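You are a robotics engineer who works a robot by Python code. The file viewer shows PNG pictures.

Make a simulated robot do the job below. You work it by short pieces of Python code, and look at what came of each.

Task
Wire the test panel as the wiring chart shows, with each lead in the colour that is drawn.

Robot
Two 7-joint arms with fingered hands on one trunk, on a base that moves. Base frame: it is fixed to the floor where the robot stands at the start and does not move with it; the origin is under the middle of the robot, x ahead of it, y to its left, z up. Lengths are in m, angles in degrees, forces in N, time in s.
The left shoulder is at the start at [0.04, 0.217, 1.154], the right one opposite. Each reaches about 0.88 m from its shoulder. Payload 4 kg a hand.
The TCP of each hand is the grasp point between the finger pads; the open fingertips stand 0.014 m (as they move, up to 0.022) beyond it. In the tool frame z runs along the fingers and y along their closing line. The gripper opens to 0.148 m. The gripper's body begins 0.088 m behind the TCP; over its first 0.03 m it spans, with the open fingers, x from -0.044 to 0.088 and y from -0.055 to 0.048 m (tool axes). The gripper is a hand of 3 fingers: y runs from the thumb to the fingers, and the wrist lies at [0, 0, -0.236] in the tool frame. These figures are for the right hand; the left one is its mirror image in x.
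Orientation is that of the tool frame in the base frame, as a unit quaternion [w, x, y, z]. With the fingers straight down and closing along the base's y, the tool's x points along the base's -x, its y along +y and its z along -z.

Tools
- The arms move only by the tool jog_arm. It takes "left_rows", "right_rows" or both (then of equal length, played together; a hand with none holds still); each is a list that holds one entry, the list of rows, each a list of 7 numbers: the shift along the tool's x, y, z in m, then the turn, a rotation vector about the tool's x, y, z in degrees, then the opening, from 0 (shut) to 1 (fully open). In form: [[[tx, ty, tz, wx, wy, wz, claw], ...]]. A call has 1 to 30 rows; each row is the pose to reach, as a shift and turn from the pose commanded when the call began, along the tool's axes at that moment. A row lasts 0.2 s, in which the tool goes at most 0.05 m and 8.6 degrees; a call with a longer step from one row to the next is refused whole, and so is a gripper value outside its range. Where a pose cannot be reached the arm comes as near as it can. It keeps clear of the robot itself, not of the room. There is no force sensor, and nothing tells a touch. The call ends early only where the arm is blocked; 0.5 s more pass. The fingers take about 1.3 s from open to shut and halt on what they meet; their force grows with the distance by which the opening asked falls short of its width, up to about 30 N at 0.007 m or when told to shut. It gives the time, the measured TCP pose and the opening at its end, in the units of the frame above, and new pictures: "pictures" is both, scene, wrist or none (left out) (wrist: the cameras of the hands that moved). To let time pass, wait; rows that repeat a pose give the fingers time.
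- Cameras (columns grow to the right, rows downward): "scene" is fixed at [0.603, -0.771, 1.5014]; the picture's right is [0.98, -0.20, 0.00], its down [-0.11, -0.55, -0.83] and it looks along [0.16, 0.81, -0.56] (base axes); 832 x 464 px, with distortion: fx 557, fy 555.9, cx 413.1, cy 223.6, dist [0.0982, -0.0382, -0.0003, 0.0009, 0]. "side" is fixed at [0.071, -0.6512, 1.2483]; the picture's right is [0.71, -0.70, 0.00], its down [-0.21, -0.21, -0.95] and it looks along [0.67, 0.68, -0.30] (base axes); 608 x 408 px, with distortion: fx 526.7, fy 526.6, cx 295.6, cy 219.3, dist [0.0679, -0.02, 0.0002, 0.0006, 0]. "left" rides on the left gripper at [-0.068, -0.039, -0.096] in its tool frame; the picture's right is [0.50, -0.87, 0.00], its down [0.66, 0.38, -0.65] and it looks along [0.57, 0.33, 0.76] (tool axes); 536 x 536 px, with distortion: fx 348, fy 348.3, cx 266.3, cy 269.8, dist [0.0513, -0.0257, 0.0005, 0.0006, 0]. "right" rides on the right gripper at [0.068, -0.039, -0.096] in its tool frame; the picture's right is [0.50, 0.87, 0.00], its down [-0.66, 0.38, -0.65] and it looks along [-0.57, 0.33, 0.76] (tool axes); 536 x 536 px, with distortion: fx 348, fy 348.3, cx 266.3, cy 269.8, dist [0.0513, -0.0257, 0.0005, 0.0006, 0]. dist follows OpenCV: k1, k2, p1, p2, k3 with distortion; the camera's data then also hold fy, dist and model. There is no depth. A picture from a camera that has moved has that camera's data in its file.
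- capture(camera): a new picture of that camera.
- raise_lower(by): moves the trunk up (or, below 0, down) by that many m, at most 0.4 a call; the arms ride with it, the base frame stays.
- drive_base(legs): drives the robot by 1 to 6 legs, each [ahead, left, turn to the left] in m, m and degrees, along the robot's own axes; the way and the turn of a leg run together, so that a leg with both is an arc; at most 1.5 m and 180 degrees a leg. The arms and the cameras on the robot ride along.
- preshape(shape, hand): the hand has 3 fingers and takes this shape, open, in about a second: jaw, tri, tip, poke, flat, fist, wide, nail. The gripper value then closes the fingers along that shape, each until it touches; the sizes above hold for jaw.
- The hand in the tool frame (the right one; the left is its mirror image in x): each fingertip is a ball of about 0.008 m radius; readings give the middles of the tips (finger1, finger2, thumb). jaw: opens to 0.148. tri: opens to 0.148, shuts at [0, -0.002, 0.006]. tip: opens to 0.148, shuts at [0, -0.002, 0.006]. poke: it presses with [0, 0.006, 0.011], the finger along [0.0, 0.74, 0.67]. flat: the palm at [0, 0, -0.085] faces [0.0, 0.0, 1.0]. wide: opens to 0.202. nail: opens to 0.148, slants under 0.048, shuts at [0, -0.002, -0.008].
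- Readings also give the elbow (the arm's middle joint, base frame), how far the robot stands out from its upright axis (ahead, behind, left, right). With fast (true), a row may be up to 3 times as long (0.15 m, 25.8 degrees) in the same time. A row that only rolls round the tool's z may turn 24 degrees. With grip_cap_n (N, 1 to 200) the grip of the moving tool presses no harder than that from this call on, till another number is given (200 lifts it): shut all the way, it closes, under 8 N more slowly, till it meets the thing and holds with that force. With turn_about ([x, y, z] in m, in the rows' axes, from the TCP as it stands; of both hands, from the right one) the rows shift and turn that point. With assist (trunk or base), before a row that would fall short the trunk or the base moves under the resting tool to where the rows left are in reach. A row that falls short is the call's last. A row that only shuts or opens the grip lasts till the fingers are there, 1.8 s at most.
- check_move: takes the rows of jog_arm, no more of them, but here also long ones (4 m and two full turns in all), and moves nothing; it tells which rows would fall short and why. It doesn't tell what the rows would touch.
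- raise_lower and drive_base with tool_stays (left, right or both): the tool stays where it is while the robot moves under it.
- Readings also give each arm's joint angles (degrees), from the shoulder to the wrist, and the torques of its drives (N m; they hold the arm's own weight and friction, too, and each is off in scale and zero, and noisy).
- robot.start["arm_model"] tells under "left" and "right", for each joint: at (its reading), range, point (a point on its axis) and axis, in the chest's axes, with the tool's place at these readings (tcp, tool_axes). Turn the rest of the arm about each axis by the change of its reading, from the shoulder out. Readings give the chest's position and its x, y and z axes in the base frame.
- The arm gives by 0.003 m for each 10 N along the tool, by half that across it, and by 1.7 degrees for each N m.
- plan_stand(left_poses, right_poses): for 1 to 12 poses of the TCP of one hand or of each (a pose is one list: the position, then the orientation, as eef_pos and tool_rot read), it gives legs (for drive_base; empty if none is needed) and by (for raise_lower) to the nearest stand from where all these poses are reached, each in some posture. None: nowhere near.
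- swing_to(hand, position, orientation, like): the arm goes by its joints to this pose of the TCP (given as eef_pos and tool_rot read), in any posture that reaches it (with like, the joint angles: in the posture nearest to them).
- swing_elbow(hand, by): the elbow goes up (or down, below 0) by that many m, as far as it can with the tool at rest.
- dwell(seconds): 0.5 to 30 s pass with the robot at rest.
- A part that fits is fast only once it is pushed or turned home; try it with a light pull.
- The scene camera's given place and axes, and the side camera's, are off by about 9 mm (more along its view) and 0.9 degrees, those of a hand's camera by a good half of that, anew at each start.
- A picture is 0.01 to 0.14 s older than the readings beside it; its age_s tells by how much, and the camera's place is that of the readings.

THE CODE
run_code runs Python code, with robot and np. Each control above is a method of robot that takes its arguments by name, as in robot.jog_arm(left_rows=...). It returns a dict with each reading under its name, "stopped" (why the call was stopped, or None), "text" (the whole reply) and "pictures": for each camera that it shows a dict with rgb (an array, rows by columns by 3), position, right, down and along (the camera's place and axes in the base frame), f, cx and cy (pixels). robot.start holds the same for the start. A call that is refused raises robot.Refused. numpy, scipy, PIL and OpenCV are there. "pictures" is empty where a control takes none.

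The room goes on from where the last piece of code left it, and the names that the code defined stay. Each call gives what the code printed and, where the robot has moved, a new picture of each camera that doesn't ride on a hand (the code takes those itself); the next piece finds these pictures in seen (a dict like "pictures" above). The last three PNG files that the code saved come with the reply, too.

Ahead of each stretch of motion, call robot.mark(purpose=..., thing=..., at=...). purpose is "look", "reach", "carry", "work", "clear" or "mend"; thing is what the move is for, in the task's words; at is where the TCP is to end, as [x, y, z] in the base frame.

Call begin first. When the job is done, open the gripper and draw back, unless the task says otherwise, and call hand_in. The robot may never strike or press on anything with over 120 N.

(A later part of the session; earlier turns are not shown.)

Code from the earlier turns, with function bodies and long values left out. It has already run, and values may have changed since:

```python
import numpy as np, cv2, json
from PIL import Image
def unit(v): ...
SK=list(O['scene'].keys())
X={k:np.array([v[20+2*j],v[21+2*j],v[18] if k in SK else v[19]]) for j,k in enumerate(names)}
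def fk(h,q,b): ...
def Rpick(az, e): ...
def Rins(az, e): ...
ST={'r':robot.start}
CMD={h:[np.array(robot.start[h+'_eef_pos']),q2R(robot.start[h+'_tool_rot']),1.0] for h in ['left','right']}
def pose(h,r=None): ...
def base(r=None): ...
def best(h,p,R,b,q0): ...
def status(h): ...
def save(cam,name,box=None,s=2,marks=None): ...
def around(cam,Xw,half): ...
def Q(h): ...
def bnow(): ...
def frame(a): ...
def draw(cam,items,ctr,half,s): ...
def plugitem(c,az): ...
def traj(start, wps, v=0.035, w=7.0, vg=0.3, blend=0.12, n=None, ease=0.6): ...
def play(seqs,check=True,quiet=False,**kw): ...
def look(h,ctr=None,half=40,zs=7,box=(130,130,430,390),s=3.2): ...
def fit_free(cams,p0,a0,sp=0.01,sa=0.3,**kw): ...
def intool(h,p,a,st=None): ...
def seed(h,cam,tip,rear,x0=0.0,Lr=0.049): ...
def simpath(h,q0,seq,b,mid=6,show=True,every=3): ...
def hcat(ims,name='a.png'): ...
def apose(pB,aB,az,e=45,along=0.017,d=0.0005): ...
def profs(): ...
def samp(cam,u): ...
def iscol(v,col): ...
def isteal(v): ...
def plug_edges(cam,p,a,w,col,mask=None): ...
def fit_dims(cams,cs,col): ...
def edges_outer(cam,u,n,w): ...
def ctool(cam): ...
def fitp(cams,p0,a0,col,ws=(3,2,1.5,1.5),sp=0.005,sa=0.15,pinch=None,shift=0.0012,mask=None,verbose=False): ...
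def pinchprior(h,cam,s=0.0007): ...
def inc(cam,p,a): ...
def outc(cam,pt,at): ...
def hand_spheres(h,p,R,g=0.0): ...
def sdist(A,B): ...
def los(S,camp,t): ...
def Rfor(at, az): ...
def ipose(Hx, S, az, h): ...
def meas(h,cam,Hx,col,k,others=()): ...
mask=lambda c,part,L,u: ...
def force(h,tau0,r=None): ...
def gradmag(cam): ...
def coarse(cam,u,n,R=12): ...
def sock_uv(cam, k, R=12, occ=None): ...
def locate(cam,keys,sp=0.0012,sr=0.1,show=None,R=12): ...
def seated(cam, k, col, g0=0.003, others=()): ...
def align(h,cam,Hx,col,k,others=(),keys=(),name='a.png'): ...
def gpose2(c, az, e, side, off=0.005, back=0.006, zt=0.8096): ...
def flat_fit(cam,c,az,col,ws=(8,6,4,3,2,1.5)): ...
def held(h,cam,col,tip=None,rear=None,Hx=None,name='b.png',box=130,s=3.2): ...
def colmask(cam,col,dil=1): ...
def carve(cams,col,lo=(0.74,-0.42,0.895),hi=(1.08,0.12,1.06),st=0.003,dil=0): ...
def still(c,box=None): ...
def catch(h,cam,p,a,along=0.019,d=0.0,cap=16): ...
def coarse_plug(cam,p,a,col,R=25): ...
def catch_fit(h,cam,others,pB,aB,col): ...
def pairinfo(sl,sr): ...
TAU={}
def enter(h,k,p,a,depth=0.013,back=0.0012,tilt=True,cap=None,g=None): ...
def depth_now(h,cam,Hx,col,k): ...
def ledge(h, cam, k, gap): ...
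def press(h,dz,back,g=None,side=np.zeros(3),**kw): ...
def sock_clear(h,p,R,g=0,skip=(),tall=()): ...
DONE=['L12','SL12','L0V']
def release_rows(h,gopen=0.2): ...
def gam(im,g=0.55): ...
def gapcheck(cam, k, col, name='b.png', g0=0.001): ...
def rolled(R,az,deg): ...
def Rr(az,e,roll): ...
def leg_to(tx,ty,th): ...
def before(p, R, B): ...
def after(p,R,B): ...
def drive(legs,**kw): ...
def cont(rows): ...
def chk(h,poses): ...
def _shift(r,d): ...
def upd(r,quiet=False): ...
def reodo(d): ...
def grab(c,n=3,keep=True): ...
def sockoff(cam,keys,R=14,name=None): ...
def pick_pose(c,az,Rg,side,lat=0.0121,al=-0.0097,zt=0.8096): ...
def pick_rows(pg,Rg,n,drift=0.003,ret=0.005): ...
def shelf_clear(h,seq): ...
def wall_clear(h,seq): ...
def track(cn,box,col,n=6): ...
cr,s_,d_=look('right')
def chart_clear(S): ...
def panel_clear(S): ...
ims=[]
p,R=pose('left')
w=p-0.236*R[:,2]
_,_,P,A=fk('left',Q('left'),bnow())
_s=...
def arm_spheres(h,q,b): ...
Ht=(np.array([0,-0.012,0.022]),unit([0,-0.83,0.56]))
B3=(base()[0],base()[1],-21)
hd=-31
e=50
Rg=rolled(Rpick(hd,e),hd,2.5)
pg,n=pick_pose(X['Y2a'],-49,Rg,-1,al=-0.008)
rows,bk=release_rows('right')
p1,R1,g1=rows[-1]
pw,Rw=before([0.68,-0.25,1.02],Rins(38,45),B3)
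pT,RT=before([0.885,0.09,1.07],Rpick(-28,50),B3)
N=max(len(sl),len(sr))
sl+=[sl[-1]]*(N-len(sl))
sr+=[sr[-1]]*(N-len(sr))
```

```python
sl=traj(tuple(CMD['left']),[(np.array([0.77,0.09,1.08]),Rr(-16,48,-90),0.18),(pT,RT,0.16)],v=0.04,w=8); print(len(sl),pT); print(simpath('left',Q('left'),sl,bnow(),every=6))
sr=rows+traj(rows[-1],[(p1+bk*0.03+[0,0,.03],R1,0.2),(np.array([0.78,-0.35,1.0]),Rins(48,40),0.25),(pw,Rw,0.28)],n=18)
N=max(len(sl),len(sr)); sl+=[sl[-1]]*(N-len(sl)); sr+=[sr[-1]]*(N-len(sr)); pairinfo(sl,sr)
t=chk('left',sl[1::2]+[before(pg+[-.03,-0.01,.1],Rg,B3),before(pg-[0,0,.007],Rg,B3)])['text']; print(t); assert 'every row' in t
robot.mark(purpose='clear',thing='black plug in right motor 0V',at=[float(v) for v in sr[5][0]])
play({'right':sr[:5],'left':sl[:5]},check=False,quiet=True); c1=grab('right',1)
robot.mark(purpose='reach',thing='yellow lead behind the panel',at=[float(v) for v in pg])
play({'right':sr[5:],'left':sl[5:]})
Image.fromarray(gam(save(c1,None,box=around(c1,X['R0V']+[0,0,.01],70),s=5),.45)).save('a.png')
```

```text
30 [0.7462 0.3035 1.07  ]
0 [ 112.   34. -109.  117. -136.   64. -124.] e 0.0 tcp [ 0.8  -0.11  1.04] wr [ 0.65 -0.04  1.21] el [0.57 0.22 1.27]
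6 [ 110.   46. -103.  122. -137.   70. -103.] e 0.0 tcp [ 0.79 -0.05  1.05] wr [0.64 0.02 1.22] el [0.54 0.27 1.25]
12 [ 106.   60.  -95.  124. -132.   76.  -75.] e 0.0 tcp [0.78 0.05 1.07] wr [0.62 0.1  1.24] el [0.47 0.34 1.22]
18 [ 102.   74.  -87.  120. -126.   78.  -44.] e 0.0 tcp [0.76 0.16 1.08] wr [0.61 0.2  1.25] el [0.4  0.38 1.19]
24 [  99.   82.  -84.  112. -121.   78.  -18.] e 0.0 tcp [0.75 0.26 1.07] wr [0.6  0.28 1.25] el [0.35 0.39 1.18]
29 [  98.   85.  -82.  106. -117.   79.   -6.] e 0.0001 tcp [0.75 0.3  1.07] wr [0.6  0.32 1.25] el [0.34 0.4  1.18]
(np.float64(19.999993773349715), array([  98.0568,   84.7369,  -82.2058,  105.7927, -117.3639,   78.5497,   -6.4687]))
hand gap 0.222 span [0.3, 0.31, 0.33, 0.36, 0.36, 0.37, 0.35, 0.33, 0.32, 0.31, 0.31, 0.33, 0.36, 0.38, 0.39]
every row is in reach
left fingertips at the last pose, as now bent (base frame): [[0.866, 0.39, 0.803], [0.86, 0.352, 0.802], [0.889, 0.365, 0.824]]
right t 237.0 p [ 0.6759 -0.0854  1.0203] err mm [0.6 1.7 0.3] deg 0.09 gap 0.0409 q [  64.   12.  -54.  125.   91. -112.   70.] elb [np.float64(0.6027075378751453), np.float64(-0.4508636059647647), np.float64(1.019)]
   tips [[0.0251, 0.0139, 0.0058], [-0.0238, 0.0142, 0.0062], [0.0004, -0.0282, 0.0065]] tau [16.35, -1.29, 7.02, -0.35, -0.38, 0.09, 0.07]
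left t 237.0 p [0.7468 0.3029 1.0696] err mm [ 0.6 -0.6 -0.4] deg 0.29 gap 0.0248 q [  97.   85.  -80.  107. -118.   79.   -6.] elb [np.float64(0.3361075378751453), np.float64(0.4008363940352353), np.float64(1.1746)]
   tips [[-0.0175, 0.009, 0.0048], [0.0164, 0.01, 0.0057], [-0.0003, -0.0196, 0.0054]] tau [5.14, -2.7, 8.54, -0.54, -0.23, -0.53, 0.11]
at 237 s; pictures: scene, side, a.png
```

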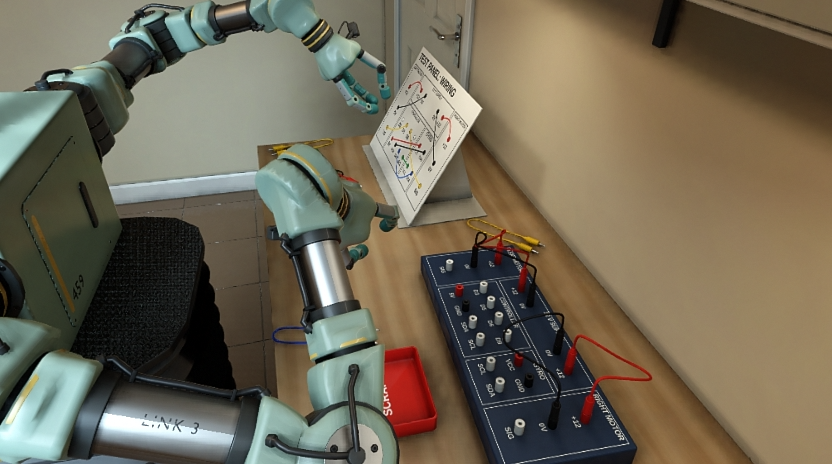

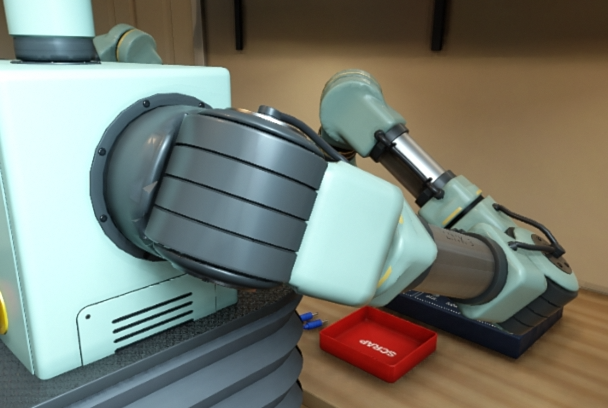

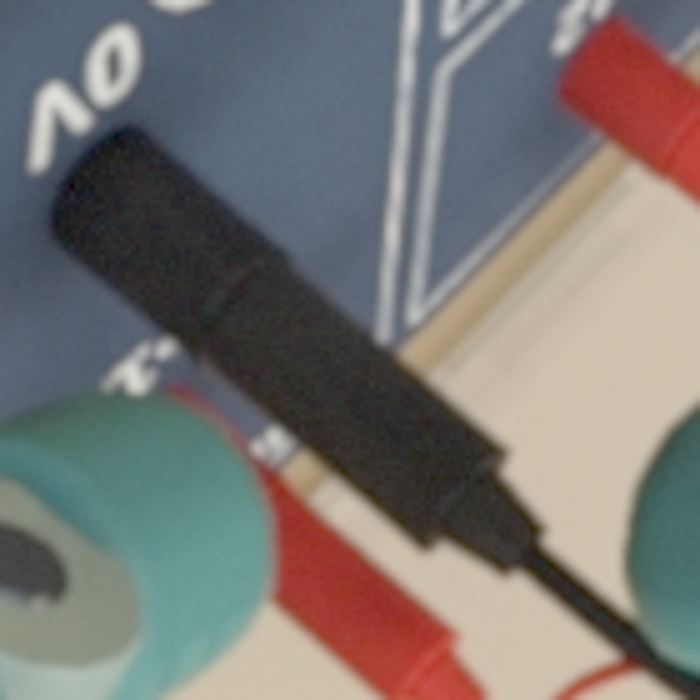

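```python
cl0=grab('left'); sB=grab('scene')
drive([[0,0,float(-21-base()[2])]]); status('left'); status('right')
cl=grab('left'); cr=grab('right')
hcat([save(cl,None,s=1.6,marks=[X[k] for k in SK]+[X['Y2a'],X['Y2b']]),gam(save(cr,None,s=1.6,marks=[X[k] for k in SK]),.8)],'a.png'); save(cl0,'b.png',s=1.5);
```

```text
base (0.2309, -0.1776, -21.3, np.float64(1.1606)) [  0.2326  -0.1805 -21.0087   1.1606]
left t 238.6 p [0.8839 0.0922 1.0702] err mm [0. 0. 0.] deg 0.0 gap 0.0248 q [  97.   85.  -80.  107. -118.   79.   -6.] elb [np.float64(0.5340075378751452), np.float64(0.32513639403523525), np.float64(1.1733)]
   tips [[-0.0175, 0.009, 0.0048], [0.0164, 0.01, 0.0057], [-0.0003, -0.0196, 0.0054]] tau [4.92, -2.92, 8.7, -0.28, -0.39, -0.45, 0.12]
right t 238.6 p [ 0.6793 -0.2466  1.0198] err mm [0. 0. 0.] deg 0.0 gap 0.0409 q [  64.   12.  -54.  125.   91. -112.   70.] elb [np.float64(0.4841075378751453), np.float64(-0.5627636059647647), np.float64(1.0205)]
   tips [[0.0251, 0.0139, 0.0058], [-0.0238, 0.0142, 0.0062], [0.0004, -0.0282, 0.0065]] tau [16.87, -0.64, 7.72, -0.22, -0.32, 0.21, 0.07]
at 239 s; pictures: scene, side, a.png, b.png
```

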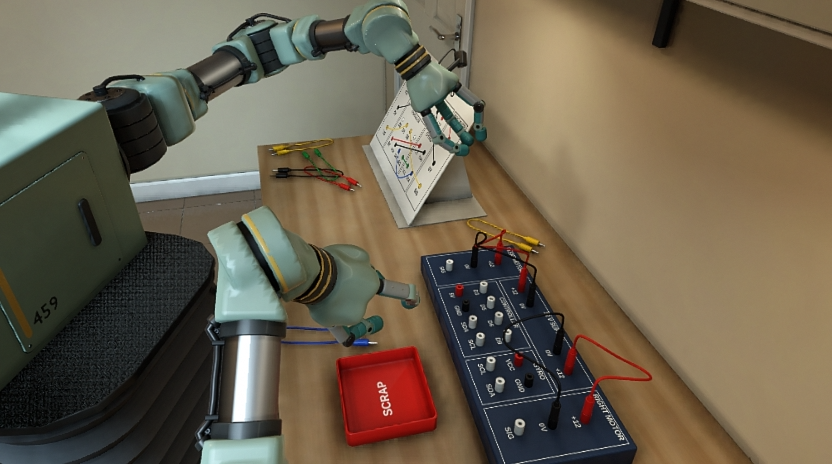

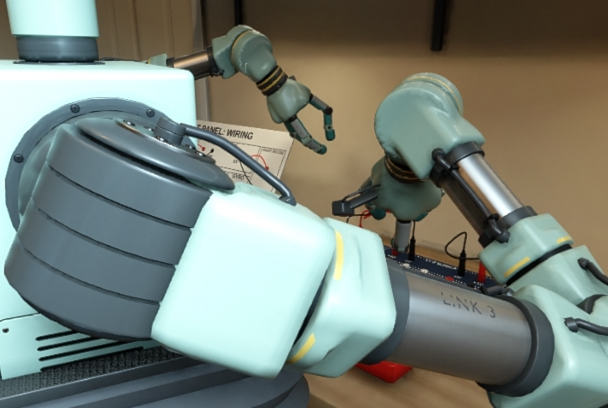

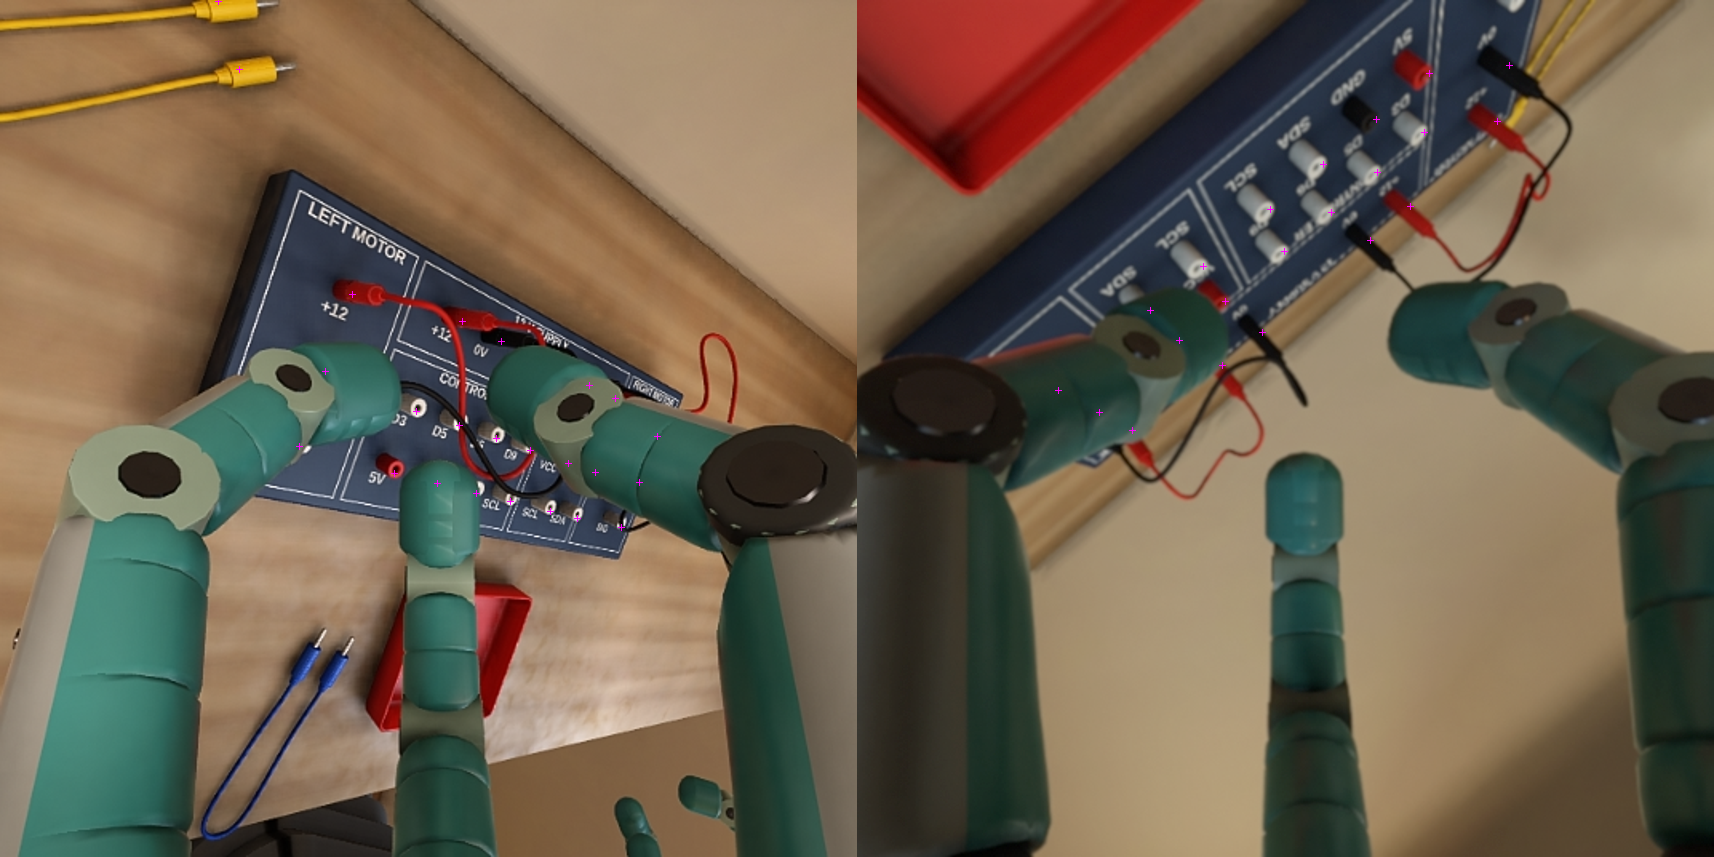

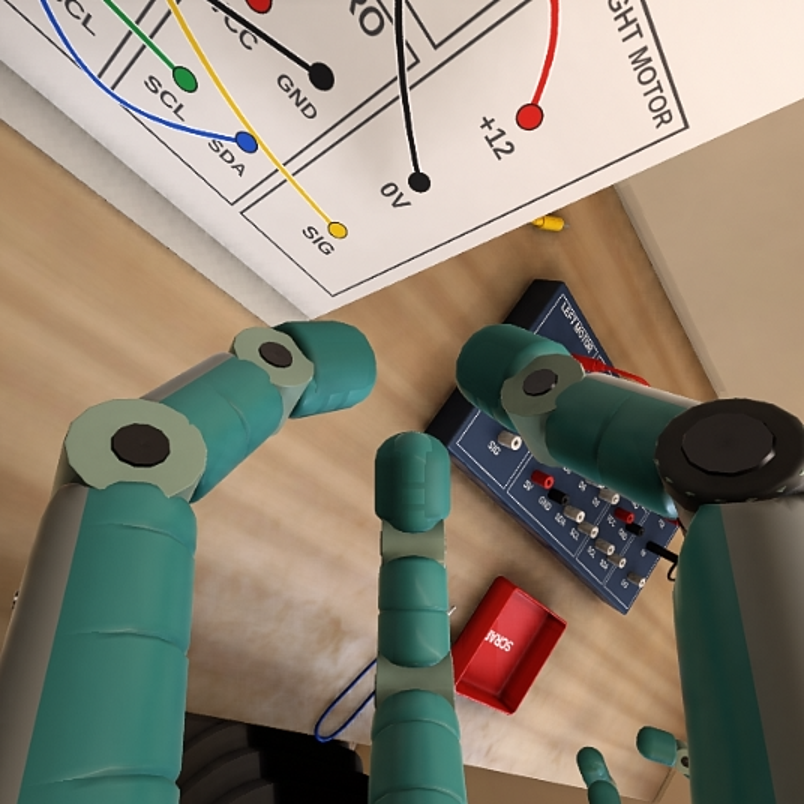

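```python
o=sockoff(cl,['D3','V5','D6','GSDA','GSCL'],R=7); o2=sockoff(cr,['V5','SDA','SCL','D3','D9','GSCL'],R=9); print(o,o2)
c,az=flat_fit(cl,X['Y2a']+o,-49,'yellow'); print(c,az,c-o)
reodo(-o); cl=grab('left'); cr=grab('right'); locate(cr,['SDA','SCL','V5','D9']); s_=grab('scene')
def arches(cams,cols,name='b.png'):
    import matplotlib; matplotlib.use('Agg'); import matplotlib.pyplot as plt
    fig,ax=plt.subplots(1,2,figsize=(15,7)); out={}
    for col in cols:
        G=carve(cams,col,lo=(0.76,-0.40,0.895),hi=(1.08,0.10,1.04),st=0.0025,dil=1); out[col]=G
        ax[0].scatter(-G[:,1],G[:,0],c=col,s=2); ax[1].scatter(-G[:,1],G[:,2],c=col,s=2)
    for k in SK: ax[0].plot(-X[k][1],X[k][0],'co'); ax[0].text(-X[k][1],X[k][0],k)
    for a in ax: a.set_aspect('equal'); a.grid()
    fig.savefig(name); plt.close(fig); return out
try: A=arches([s_,cr],['red','black'])
except Exception as ex: print(ex)
```

```text
sockoff {'D3': [2.3, -0.7], 'V5': [2.5, -1.0], 'D6': [2.7, -0.6], 'GSDA': [3.4, 0.9], 'GSCL': [3.5, 0.6]}
sockoff {'V5': [-0.3, -4.4], 'SDA': [-0.0, -4.0], 'SCL': [-0.1, -3.9], 'D3': [-0.2, -4.4], 'D9': [-0.1, -4.0], 'GSCL': [-0.5, -3.7]}
[ 0.0027 -0.0006  0.    ] [-0.0002 -0.004   0.    ]
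[1.0296 0.1012 0.806 ] -48.5430340508182 [1.0269 0.1018 0.806 ]
ODO [-2.4 -1.   0. ]
locate [ 2.7 -0.4  0.5] [0.   0.04 0.03] res [ 0.1 -0.1  0.4 -0.1 -0.3  0.7  0.2 -0.5]
No module named 'matplotlib'
at 239 s; pictures: none, as the robot has not moved
```

```python
src='''
def arches(cams,cols,name='b.png',extra=()):
    s=1600; W=int(.52*s); T=np.full((int(.34*s)+int(.22*s),W,3),255,np.uint8); out={}; C={'red':(220,0,0),'black':(0,0,0),'yellow':(220,180,0),'blue':(0,0,255),'green':(0,160,0)}
    top=lambda p:(int((0.11-p[1])*s),int((1.09-p[0])*s)); sid=lambda p:(int((0.11-p[1])*s),int(.34*s+(1.06-p[2])*s))
    for y in np.arange(-0.4,0.11,0.05): cv2.line(T,top([1.09,y]),(top([0,y])[0],T.shape[0]),(220,220,220)); cv2.putText(T,'%.2f'%y,(top([0,y])[0],10),0,.35,(0,0,0))
    for x in np.arange(0.8,1.09,0.05): cv2.line(T,top([x,.11]),top([x,-.41]),(220,220,220)); cv2.putText(T,'%.2f'%x,top([x,.11]),0,.35,(0,0,0))
    for z in np.arange(0.85,1.06,0.05): cv2.line(T,sid([0,.11,z]),sid([0,-.41,z]),(220,220,220)); cv2.putText(T,'z%.2f'%z,sid([0,.11,z]),0,.35,(0,0,0))
    for col in cols:
        G=carve(cams,col,lo=(0.76,-0.40,0.895),hi=(1.08,0.10,1.05),st=0.0025,dil=1); out[col]=G
        for g in G: cv2.circle(T,top(g),1,C[col],-1); cv2.circle(T,sid(g),1,C[col],-1)
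    for k in SK: cv2.circle(T,top(X[k]),10,(0,170,170),1); cv2.putText(T,k,(top(X[k])[0]-15,top(X[k])[1]+22),0,.35,(0,120,120))
    for S in extra:
        for q in S: cv2.circle(T,top(q),int(q[3]*s),(200,0,200),1); cv2.circle(T,sid(q),int(q[3]*s),(200,0,200),1)
    Image.fromarray(T).save(name); return out
'''
exec(src); open('lib34.py','w').write(src)
A=arches([s_,cr],['red','black'])
X['Y2a']=np.array([1.027,0.104,0.806]); pg,n=pick_pose(X['Y2a'],-48.5,Rg,-1,al=-0.008)
seq=traj(tuple(CMD['left']),[(pg+[-0.025,-0.004,0.11],Rg,0.16),(pg+[-0.003,0,0.045],Rg,0.16),(pg+[0,0,.014],Rg,0.16)],v=0.03)
print(len(seq),min(chart_clear(hand_spheres('left',*x)) for x in seq),min(panel_clear(hand_spheres('left',*x)) for x in seq))
robot.mark(purpose='reach',thing='yellow lead behind the panel',at=[float(v) for v in pg])
play({'left':seq})
cl=grab('left'); s_=grab('scene'); c2,az2=flat_fit(cl,X['Y2a'],-48.5,'yellow'); offc=ctool(cl)[0]-CMD['left'][0]; print(c2,az2,offc*1e3)
hcat([gam(draw(cl,[plugitem(c2,az2)],c2,200,2.2),.8),gam(save(s_,None,box=(380,70,600,290),s=4),.8)],'a.png')
```

```text
12 0.0187 0.0084
left t 241.5 p [1.0221 0.1056 0.835 ] err mm [0.6 0.7 0.5] deg 0.28 gap 0.0248 q [ 69.  64. -84.  63. -94.  40. -28.] elb [np.float64(0.6222084601828252), np.float64(0.23966506859121856), np.float64(1.0974)]
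   tips [[-0.0175, 0.009, 0.0048], [0.0164, 0.01, 0.0057], [-0.0003, -0.0196, 0.0054]] tau [9.67, 5.3, 7.38, -0.07, 0.22, -0.49, 0.14]
[1.0259 0.1009 0.806 ] -48.52556071658884 [ 1.014   1.5309 -0.0938]
at 242 s; pictures: scene, side, b.png, a.png
```

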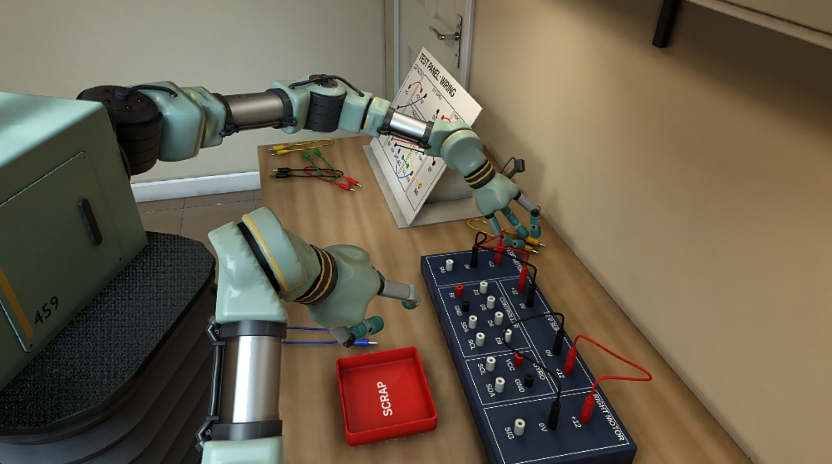

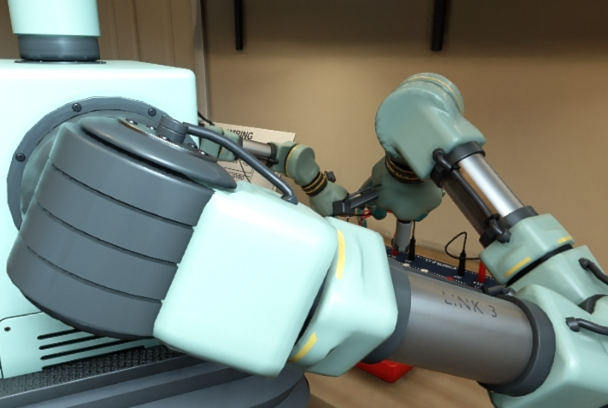

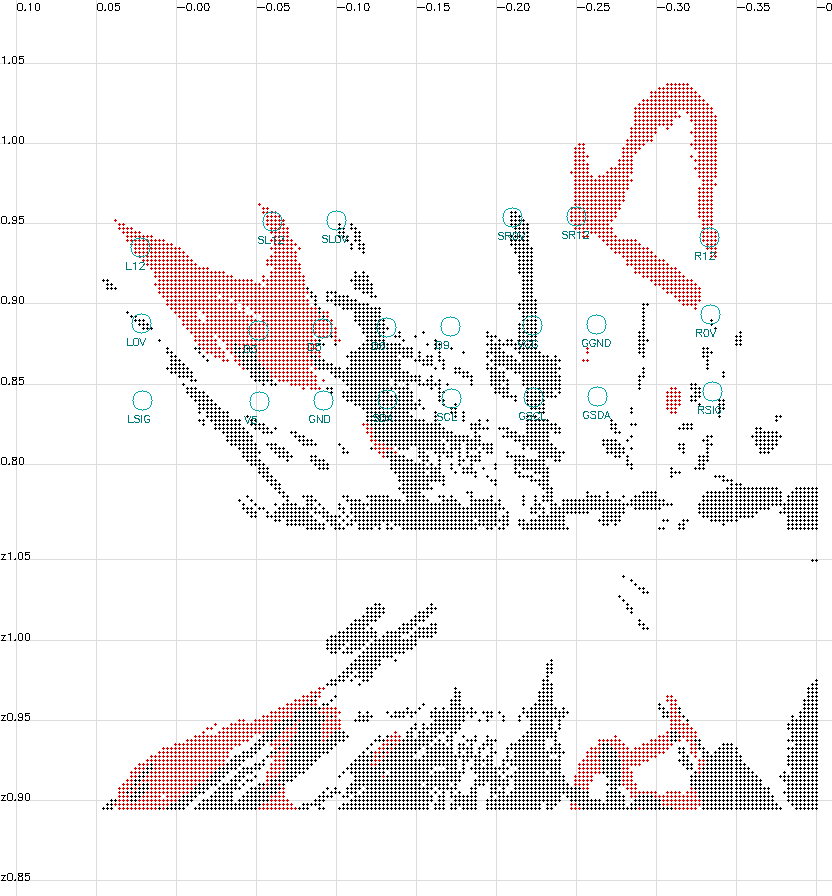

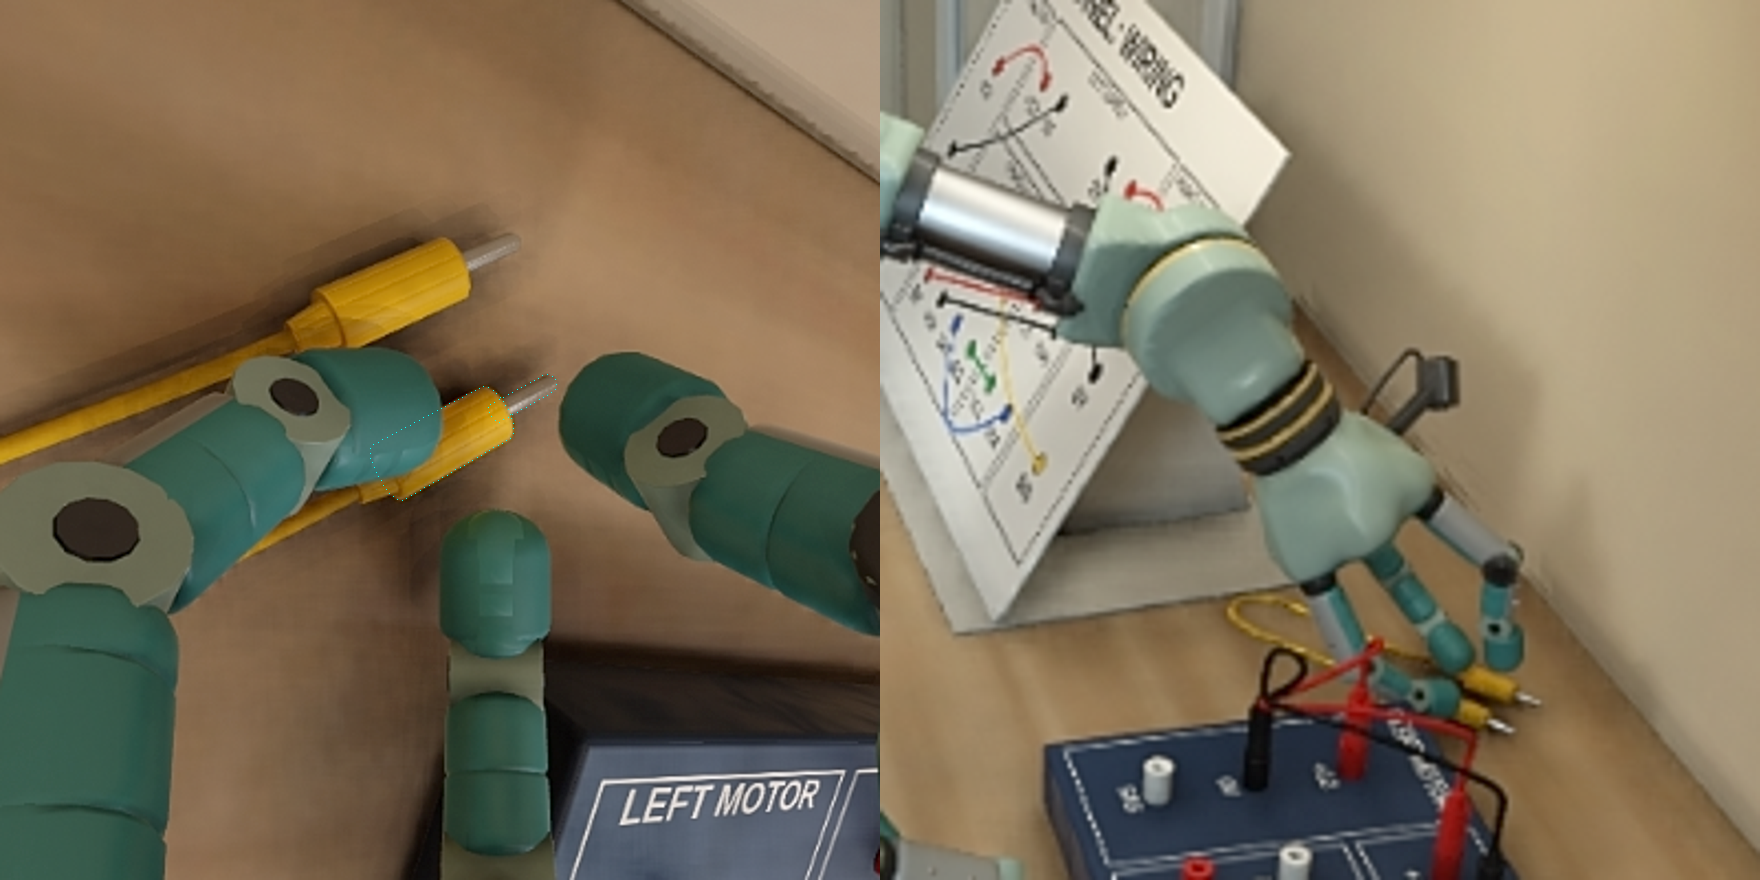

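```python
bx=around(cl,c2,200); pcn=cl.onz(np.array([588,742])/2.2+bx[:2]-.5,0.842); print('corner',pcn)
pg,n=pick_pose(c2-offc*[1,1,0],az2,Rg,-1,al=-0.008); rows=pick_rows(pg,Rg,n,ret=0.004)
sh=np.array([0.985,0.071,0])-pcn*[1,1,0]
print([panel_clear(hand_spheres('left',x[0]+offc*[1,1,0]+sh,x[1],x[2])) for x in rows],min(chart_clear(hand_spheres('left',x[0]+offc*[1,1,0]+sh,x[1],x[2])) for x in rows))
```

```text
corner [0.9835 0.0748 0.842 ]
[np.float64(0.0011), np.float64(0.0007), np.float64(-0.0003), np.float64(-0.0009), np.float64(0.0004), np.float64(0.0017), np.float64(0.0031), np.float64(0.0039), np.float64(0.0039)] 0.0199
at 242 s; pictures: none, as the robot has not moved
```

```python
for hd,e,ro in [(-34,50,2.5),(-36,50,2.5),(-36,52,2.5),(-38,52,3)]:
    Rg=rolled(Rpick(hd,e),hd,ro); pg,n=pick_pose(c2-offc*[1,1,0],az2,Rg,-1,al=-0.0085); rows=pick_rows(pg,Rg,n,drift=0.002,ret=0.004)
    print(hd,e,ro,min(panel_clear(hand_spheres('left',x[0]+offc*[1,1,0]+sh,x[1],x[2])) for x in rows),min(chart_clear(hand_spheres('left',x[0]+offc*[1,1,0]+[0,0.002,0],x[1],x[2])) for x in rows))
```

```text
-34 50 2.5 0.0028 0.0064
-36 50 2.5 0.0044 0.0016
-36 52 2.5 0.0041 0.0053
-38 52 3 0.0049 0.0023
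at 242 s; pictures: none, as the robot has not moved
```

```python
hd=-32; Rg=rolled(Rpick(hd,50),hd,2.5); pg,n=pick_pose(c2-offc*[1,1,0],az2,Rg,-1,lat=0.0145,al=-0.008); rows=pick_rows(pg,Rg,n,drift=0.0,ret=0.002)
print(min(panel_clear(hand_spheres('left',x[0]+offc*[1,1,0]+sh,x[1],x[2])) for x in rows),min(chart_clear(hand_spheres('left',x[0]+offc*[1,1,0]+[0,0.002,0],x[1],x[2])) for x in rows),(pg-CMD['left'][0])*1e3)
TAU['left']=np.array(ST['r']['left_joint torques'])
play({'left':rows},grip_cap_n=16); print('force',force('left',TAU['left']).round(1))
cl=grab('left'); Image.fromarray(gam(save(cl,None,box=(130,130,430,390),s=3.2),.8)).save('a.png')
```

```text
0.0035 0.0095 [ -0.3873  -3.1924 -14.    ]
left t 243.4 p [1.0228 0.103  0.8148] err mm [ 0.2 -0.1  1.1] deg 0.44 gap 0.0178 q [ 66.  62. -83.  60. -90.  38. -32.] elb [np.float64(0.6246084601828251), np.float64(0.23286506859121855), np.float64(1.0847)]
   tips [[-0.0099, 0.0032, 0.0016], [0.0098, 0.0018, 0.0022], [-0.0005, -0.007, 0.001]] tau [8.48, 5.63, 6.79, -0.09, 0.23, -0.41, 0.07]
force [-0.1 -0.2  1.5]
at 243 s; pictures: scene, side, a.png
```

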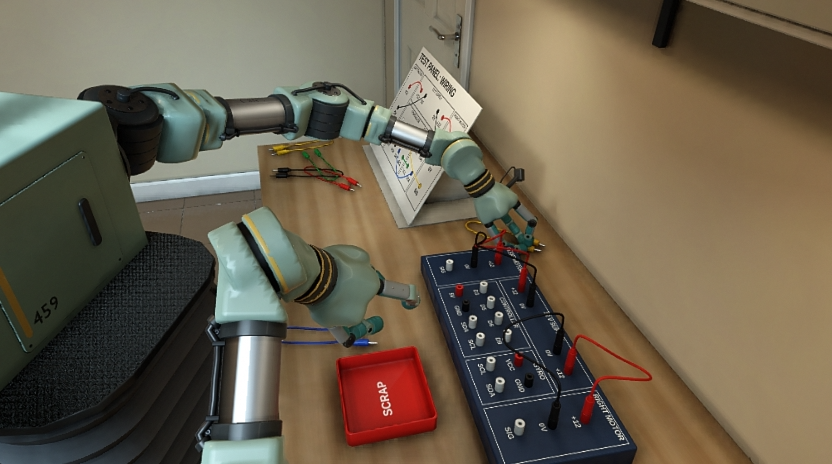

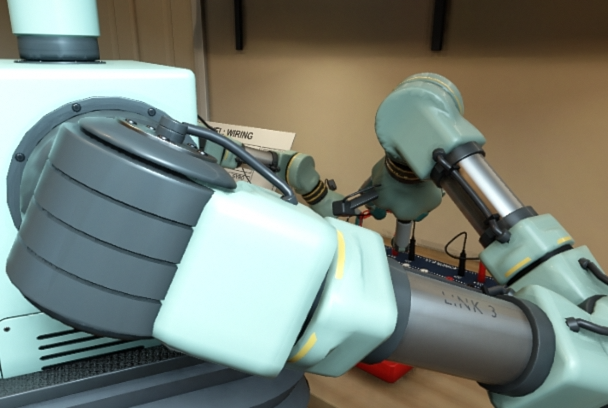

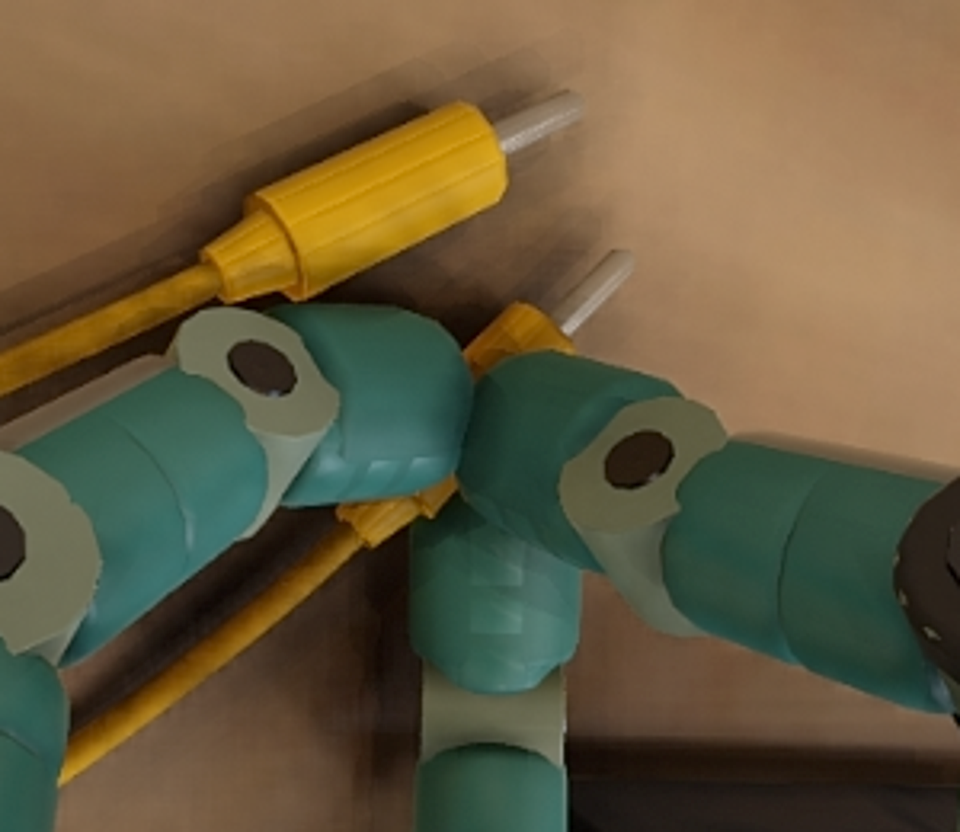

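```python
pe=CMD['left'][0]; lift=[(pe+[0,0,.006],Rg,0),(pe+[-.001,0,.018],Rg,0)]
wps=[(pe+[-.008,-.003,.07],Rg,0),(np.array([0.96,0.10,1.01]),Rr(-27,49,-150),0),(np.array([0.85,0.115,1.12]),Rr(-20,48,-95),0),(np.array([0.74,0.07,1.20]),Rr(-20,48,-42),0),(np.array([0.715,-0.115,1.22]),Rins(-30,48),0)]
seq=lift+traj(lift[-1],wps,v=0.04,w=8); print(len(seq),shelf_clear('left',seq),min(chart_clear(hand_spheres('left',*x)) for x in seq)); print(simpath('left',Q('left'),seq,bnow(),every=5))
pairinfo(seq,[tuple(CMD['right'])]*len(seq))
print(chk('left',seq[1::2]+seq[-1:])['text'])
```

```text
32 0.12 0.0142
0 [ 66.  61. -82.  58. -89.  39. -35.] e 0.0 tcp [1.02 0.1  0.82] wr [0.89 0.18 1.  ] el [0.63 0.23 1.08]
5 [  77.   69.  -85.   73. -101.   48.  -27.] e 0.0 tcp [1.   0.1  0.91] wr [0.87 0.17 1.09] el [0.61 0.26 1.13]
10 [  93.   80.  -86.   94. -115.   68.  -47.] e 0.0 tcp [0.94 0.1  1.03] wr [0.8  0.17 1.21] el [0.56 0.31 1.17]
15 [ 105.   88.  -80.  112. -124.   89.  -85.] e 0.0 tcp [0.85 0.11 1.12] wr [0.7  0.17 1.29] el [0.51 0.33 1.18]
20 [ 115.   87.  -72.  125. -127.  112. -123.] e 0.0 tcp [0.77 0.08 1.18] wr [0.62 0.14 1.36] el [0.51 0.33 1.19]
25 [ 120.   74.  -70.  132. -126.  118. -142.] e 0.0 tcp [ 0.73 -0.01  1.21] wr [0.58 0.05 1.38] el [0.57 0.29 1.24]
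30 [ 123.   60.  -76.  131. -124.  113. -150.] e 0.0 tcp [ 0.72 -0.1   1.22] wr [ 0.58 -0.03  1.39] el [0.61 0.23 1.28]
31 [ 124.   58.  -77.  131. -123.  112. -151.] e 0.0 tcp [ 0.72 -0.12  1.22] wr [ 0.58 -0.04  1.4 ] el [0.61 0.22 1.29]
(np.float64(11.875941227770198), array([ 124.0501,   58.3048,  -76.6807,  130.7128, -123.2431,  112.409 , -151.2111]))
hand gap 0.167 span [0.53, 0.52, 0.5, 0.48, 0.45, 0.44, 0.42, 0.41, 0.4, 0.39, 0.38, 0.36, 0.32, 0.29, 0.26, 0.25]
every row is in reach
left fingertips at the last pose, as now bent (base frame): [[0.715, -0.126, 1.22], [0.725, -0.108, 1.219], [0.713, -0.113, 1.214]]
at 243 s; pictures: scene, side
```

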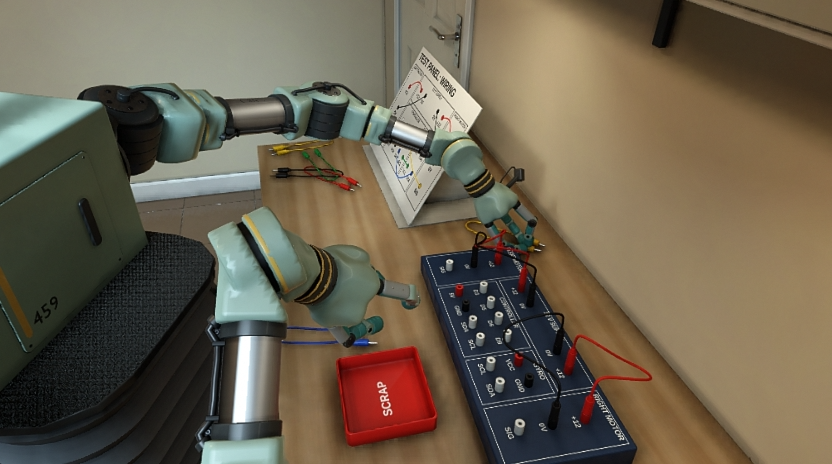

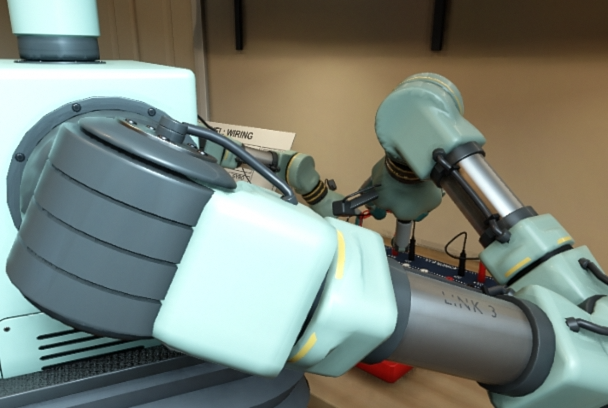

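```python
robot.mark(purpose='carry',thing='yellow lead for D6 and the right motor SIG',at=[float(v) for v in seq[-1][0]])
play({'left':seq},check=False)
```

```text
left t 251.3 p [ 0.7164 -0.1168  1.22  ] err mm [ 1.4 -1.8  0. ] deg 0.31 gap 0.0178 q [ 123.   57.  -74.  131. -125.  115. -151.] elb [np.float64(0.6197084601828251), np.float64(0.21476506859121855), np.float64(1.2899)]
   tips [[-0.0099, 0.0032, 0.0016], [0.009, 0.001, 0.0024], [-0.0005, -0.007, 0.001]] tau [7.08, -5.72, 5.51, -3.36, -0.76, -0.42, 0.12]
at 252 s; pictures: scene, side
```

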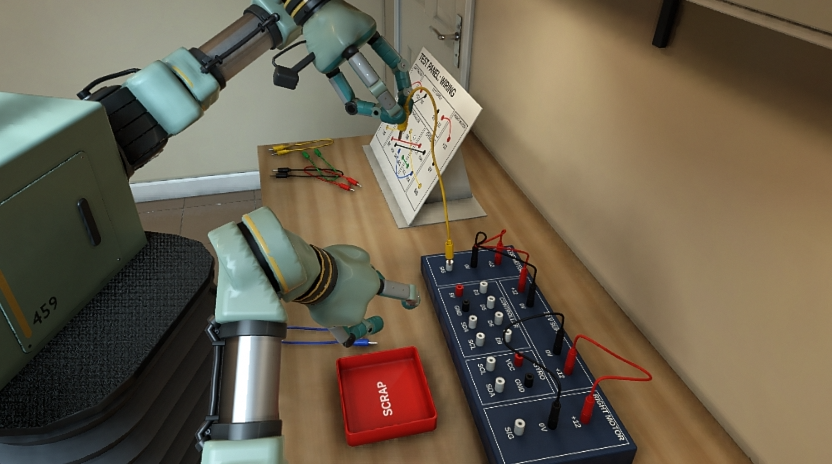

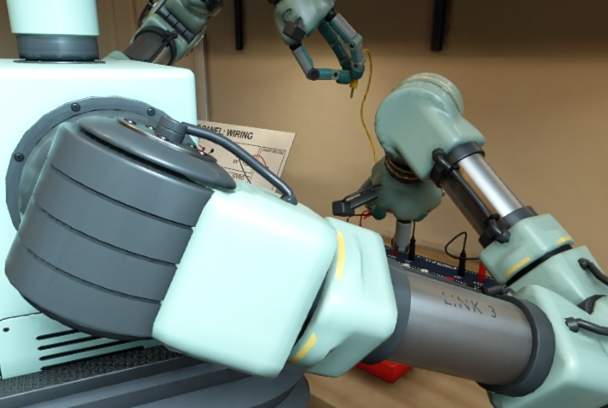

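```python
def settle(cn,col,n=12):
    prev=None
    for i in range(n):
        im=robot.capture(camera=cn)['pictures'][cn]['rgb']; m=iscol(cv2.cvtColor(cv2.GaussianBlur(im,(0,0),1).astype(np.float32)/255,cv2.COLOR_RGB2LAB),col)
        if prev is not None:
            d=cv2.erode((m^prev).astype(np.uint8),np.ones((2,2),np.uint8)).sum(); print(d,end=' ')
        prev=m
    print()
settle('right','yellow',8)
cr=grab('right'); s_=grab('scene'); cl=grab('left'); d_=grab('side')
hcat([gam(save(cr,None,s=1.6),.7),gam(save(cl,None,s=1.6),.8)],'a.png')
hcat([gam(save(cl,None,box=(130,130,430,390),s=3.2),.8),gam(save(s_,None,box=(320,80,560,340),s=3.2),.7)],'b.png')
```

```text
31 1 5 12 26 31 38
at 253 s; pictures: a.png, b.png
```

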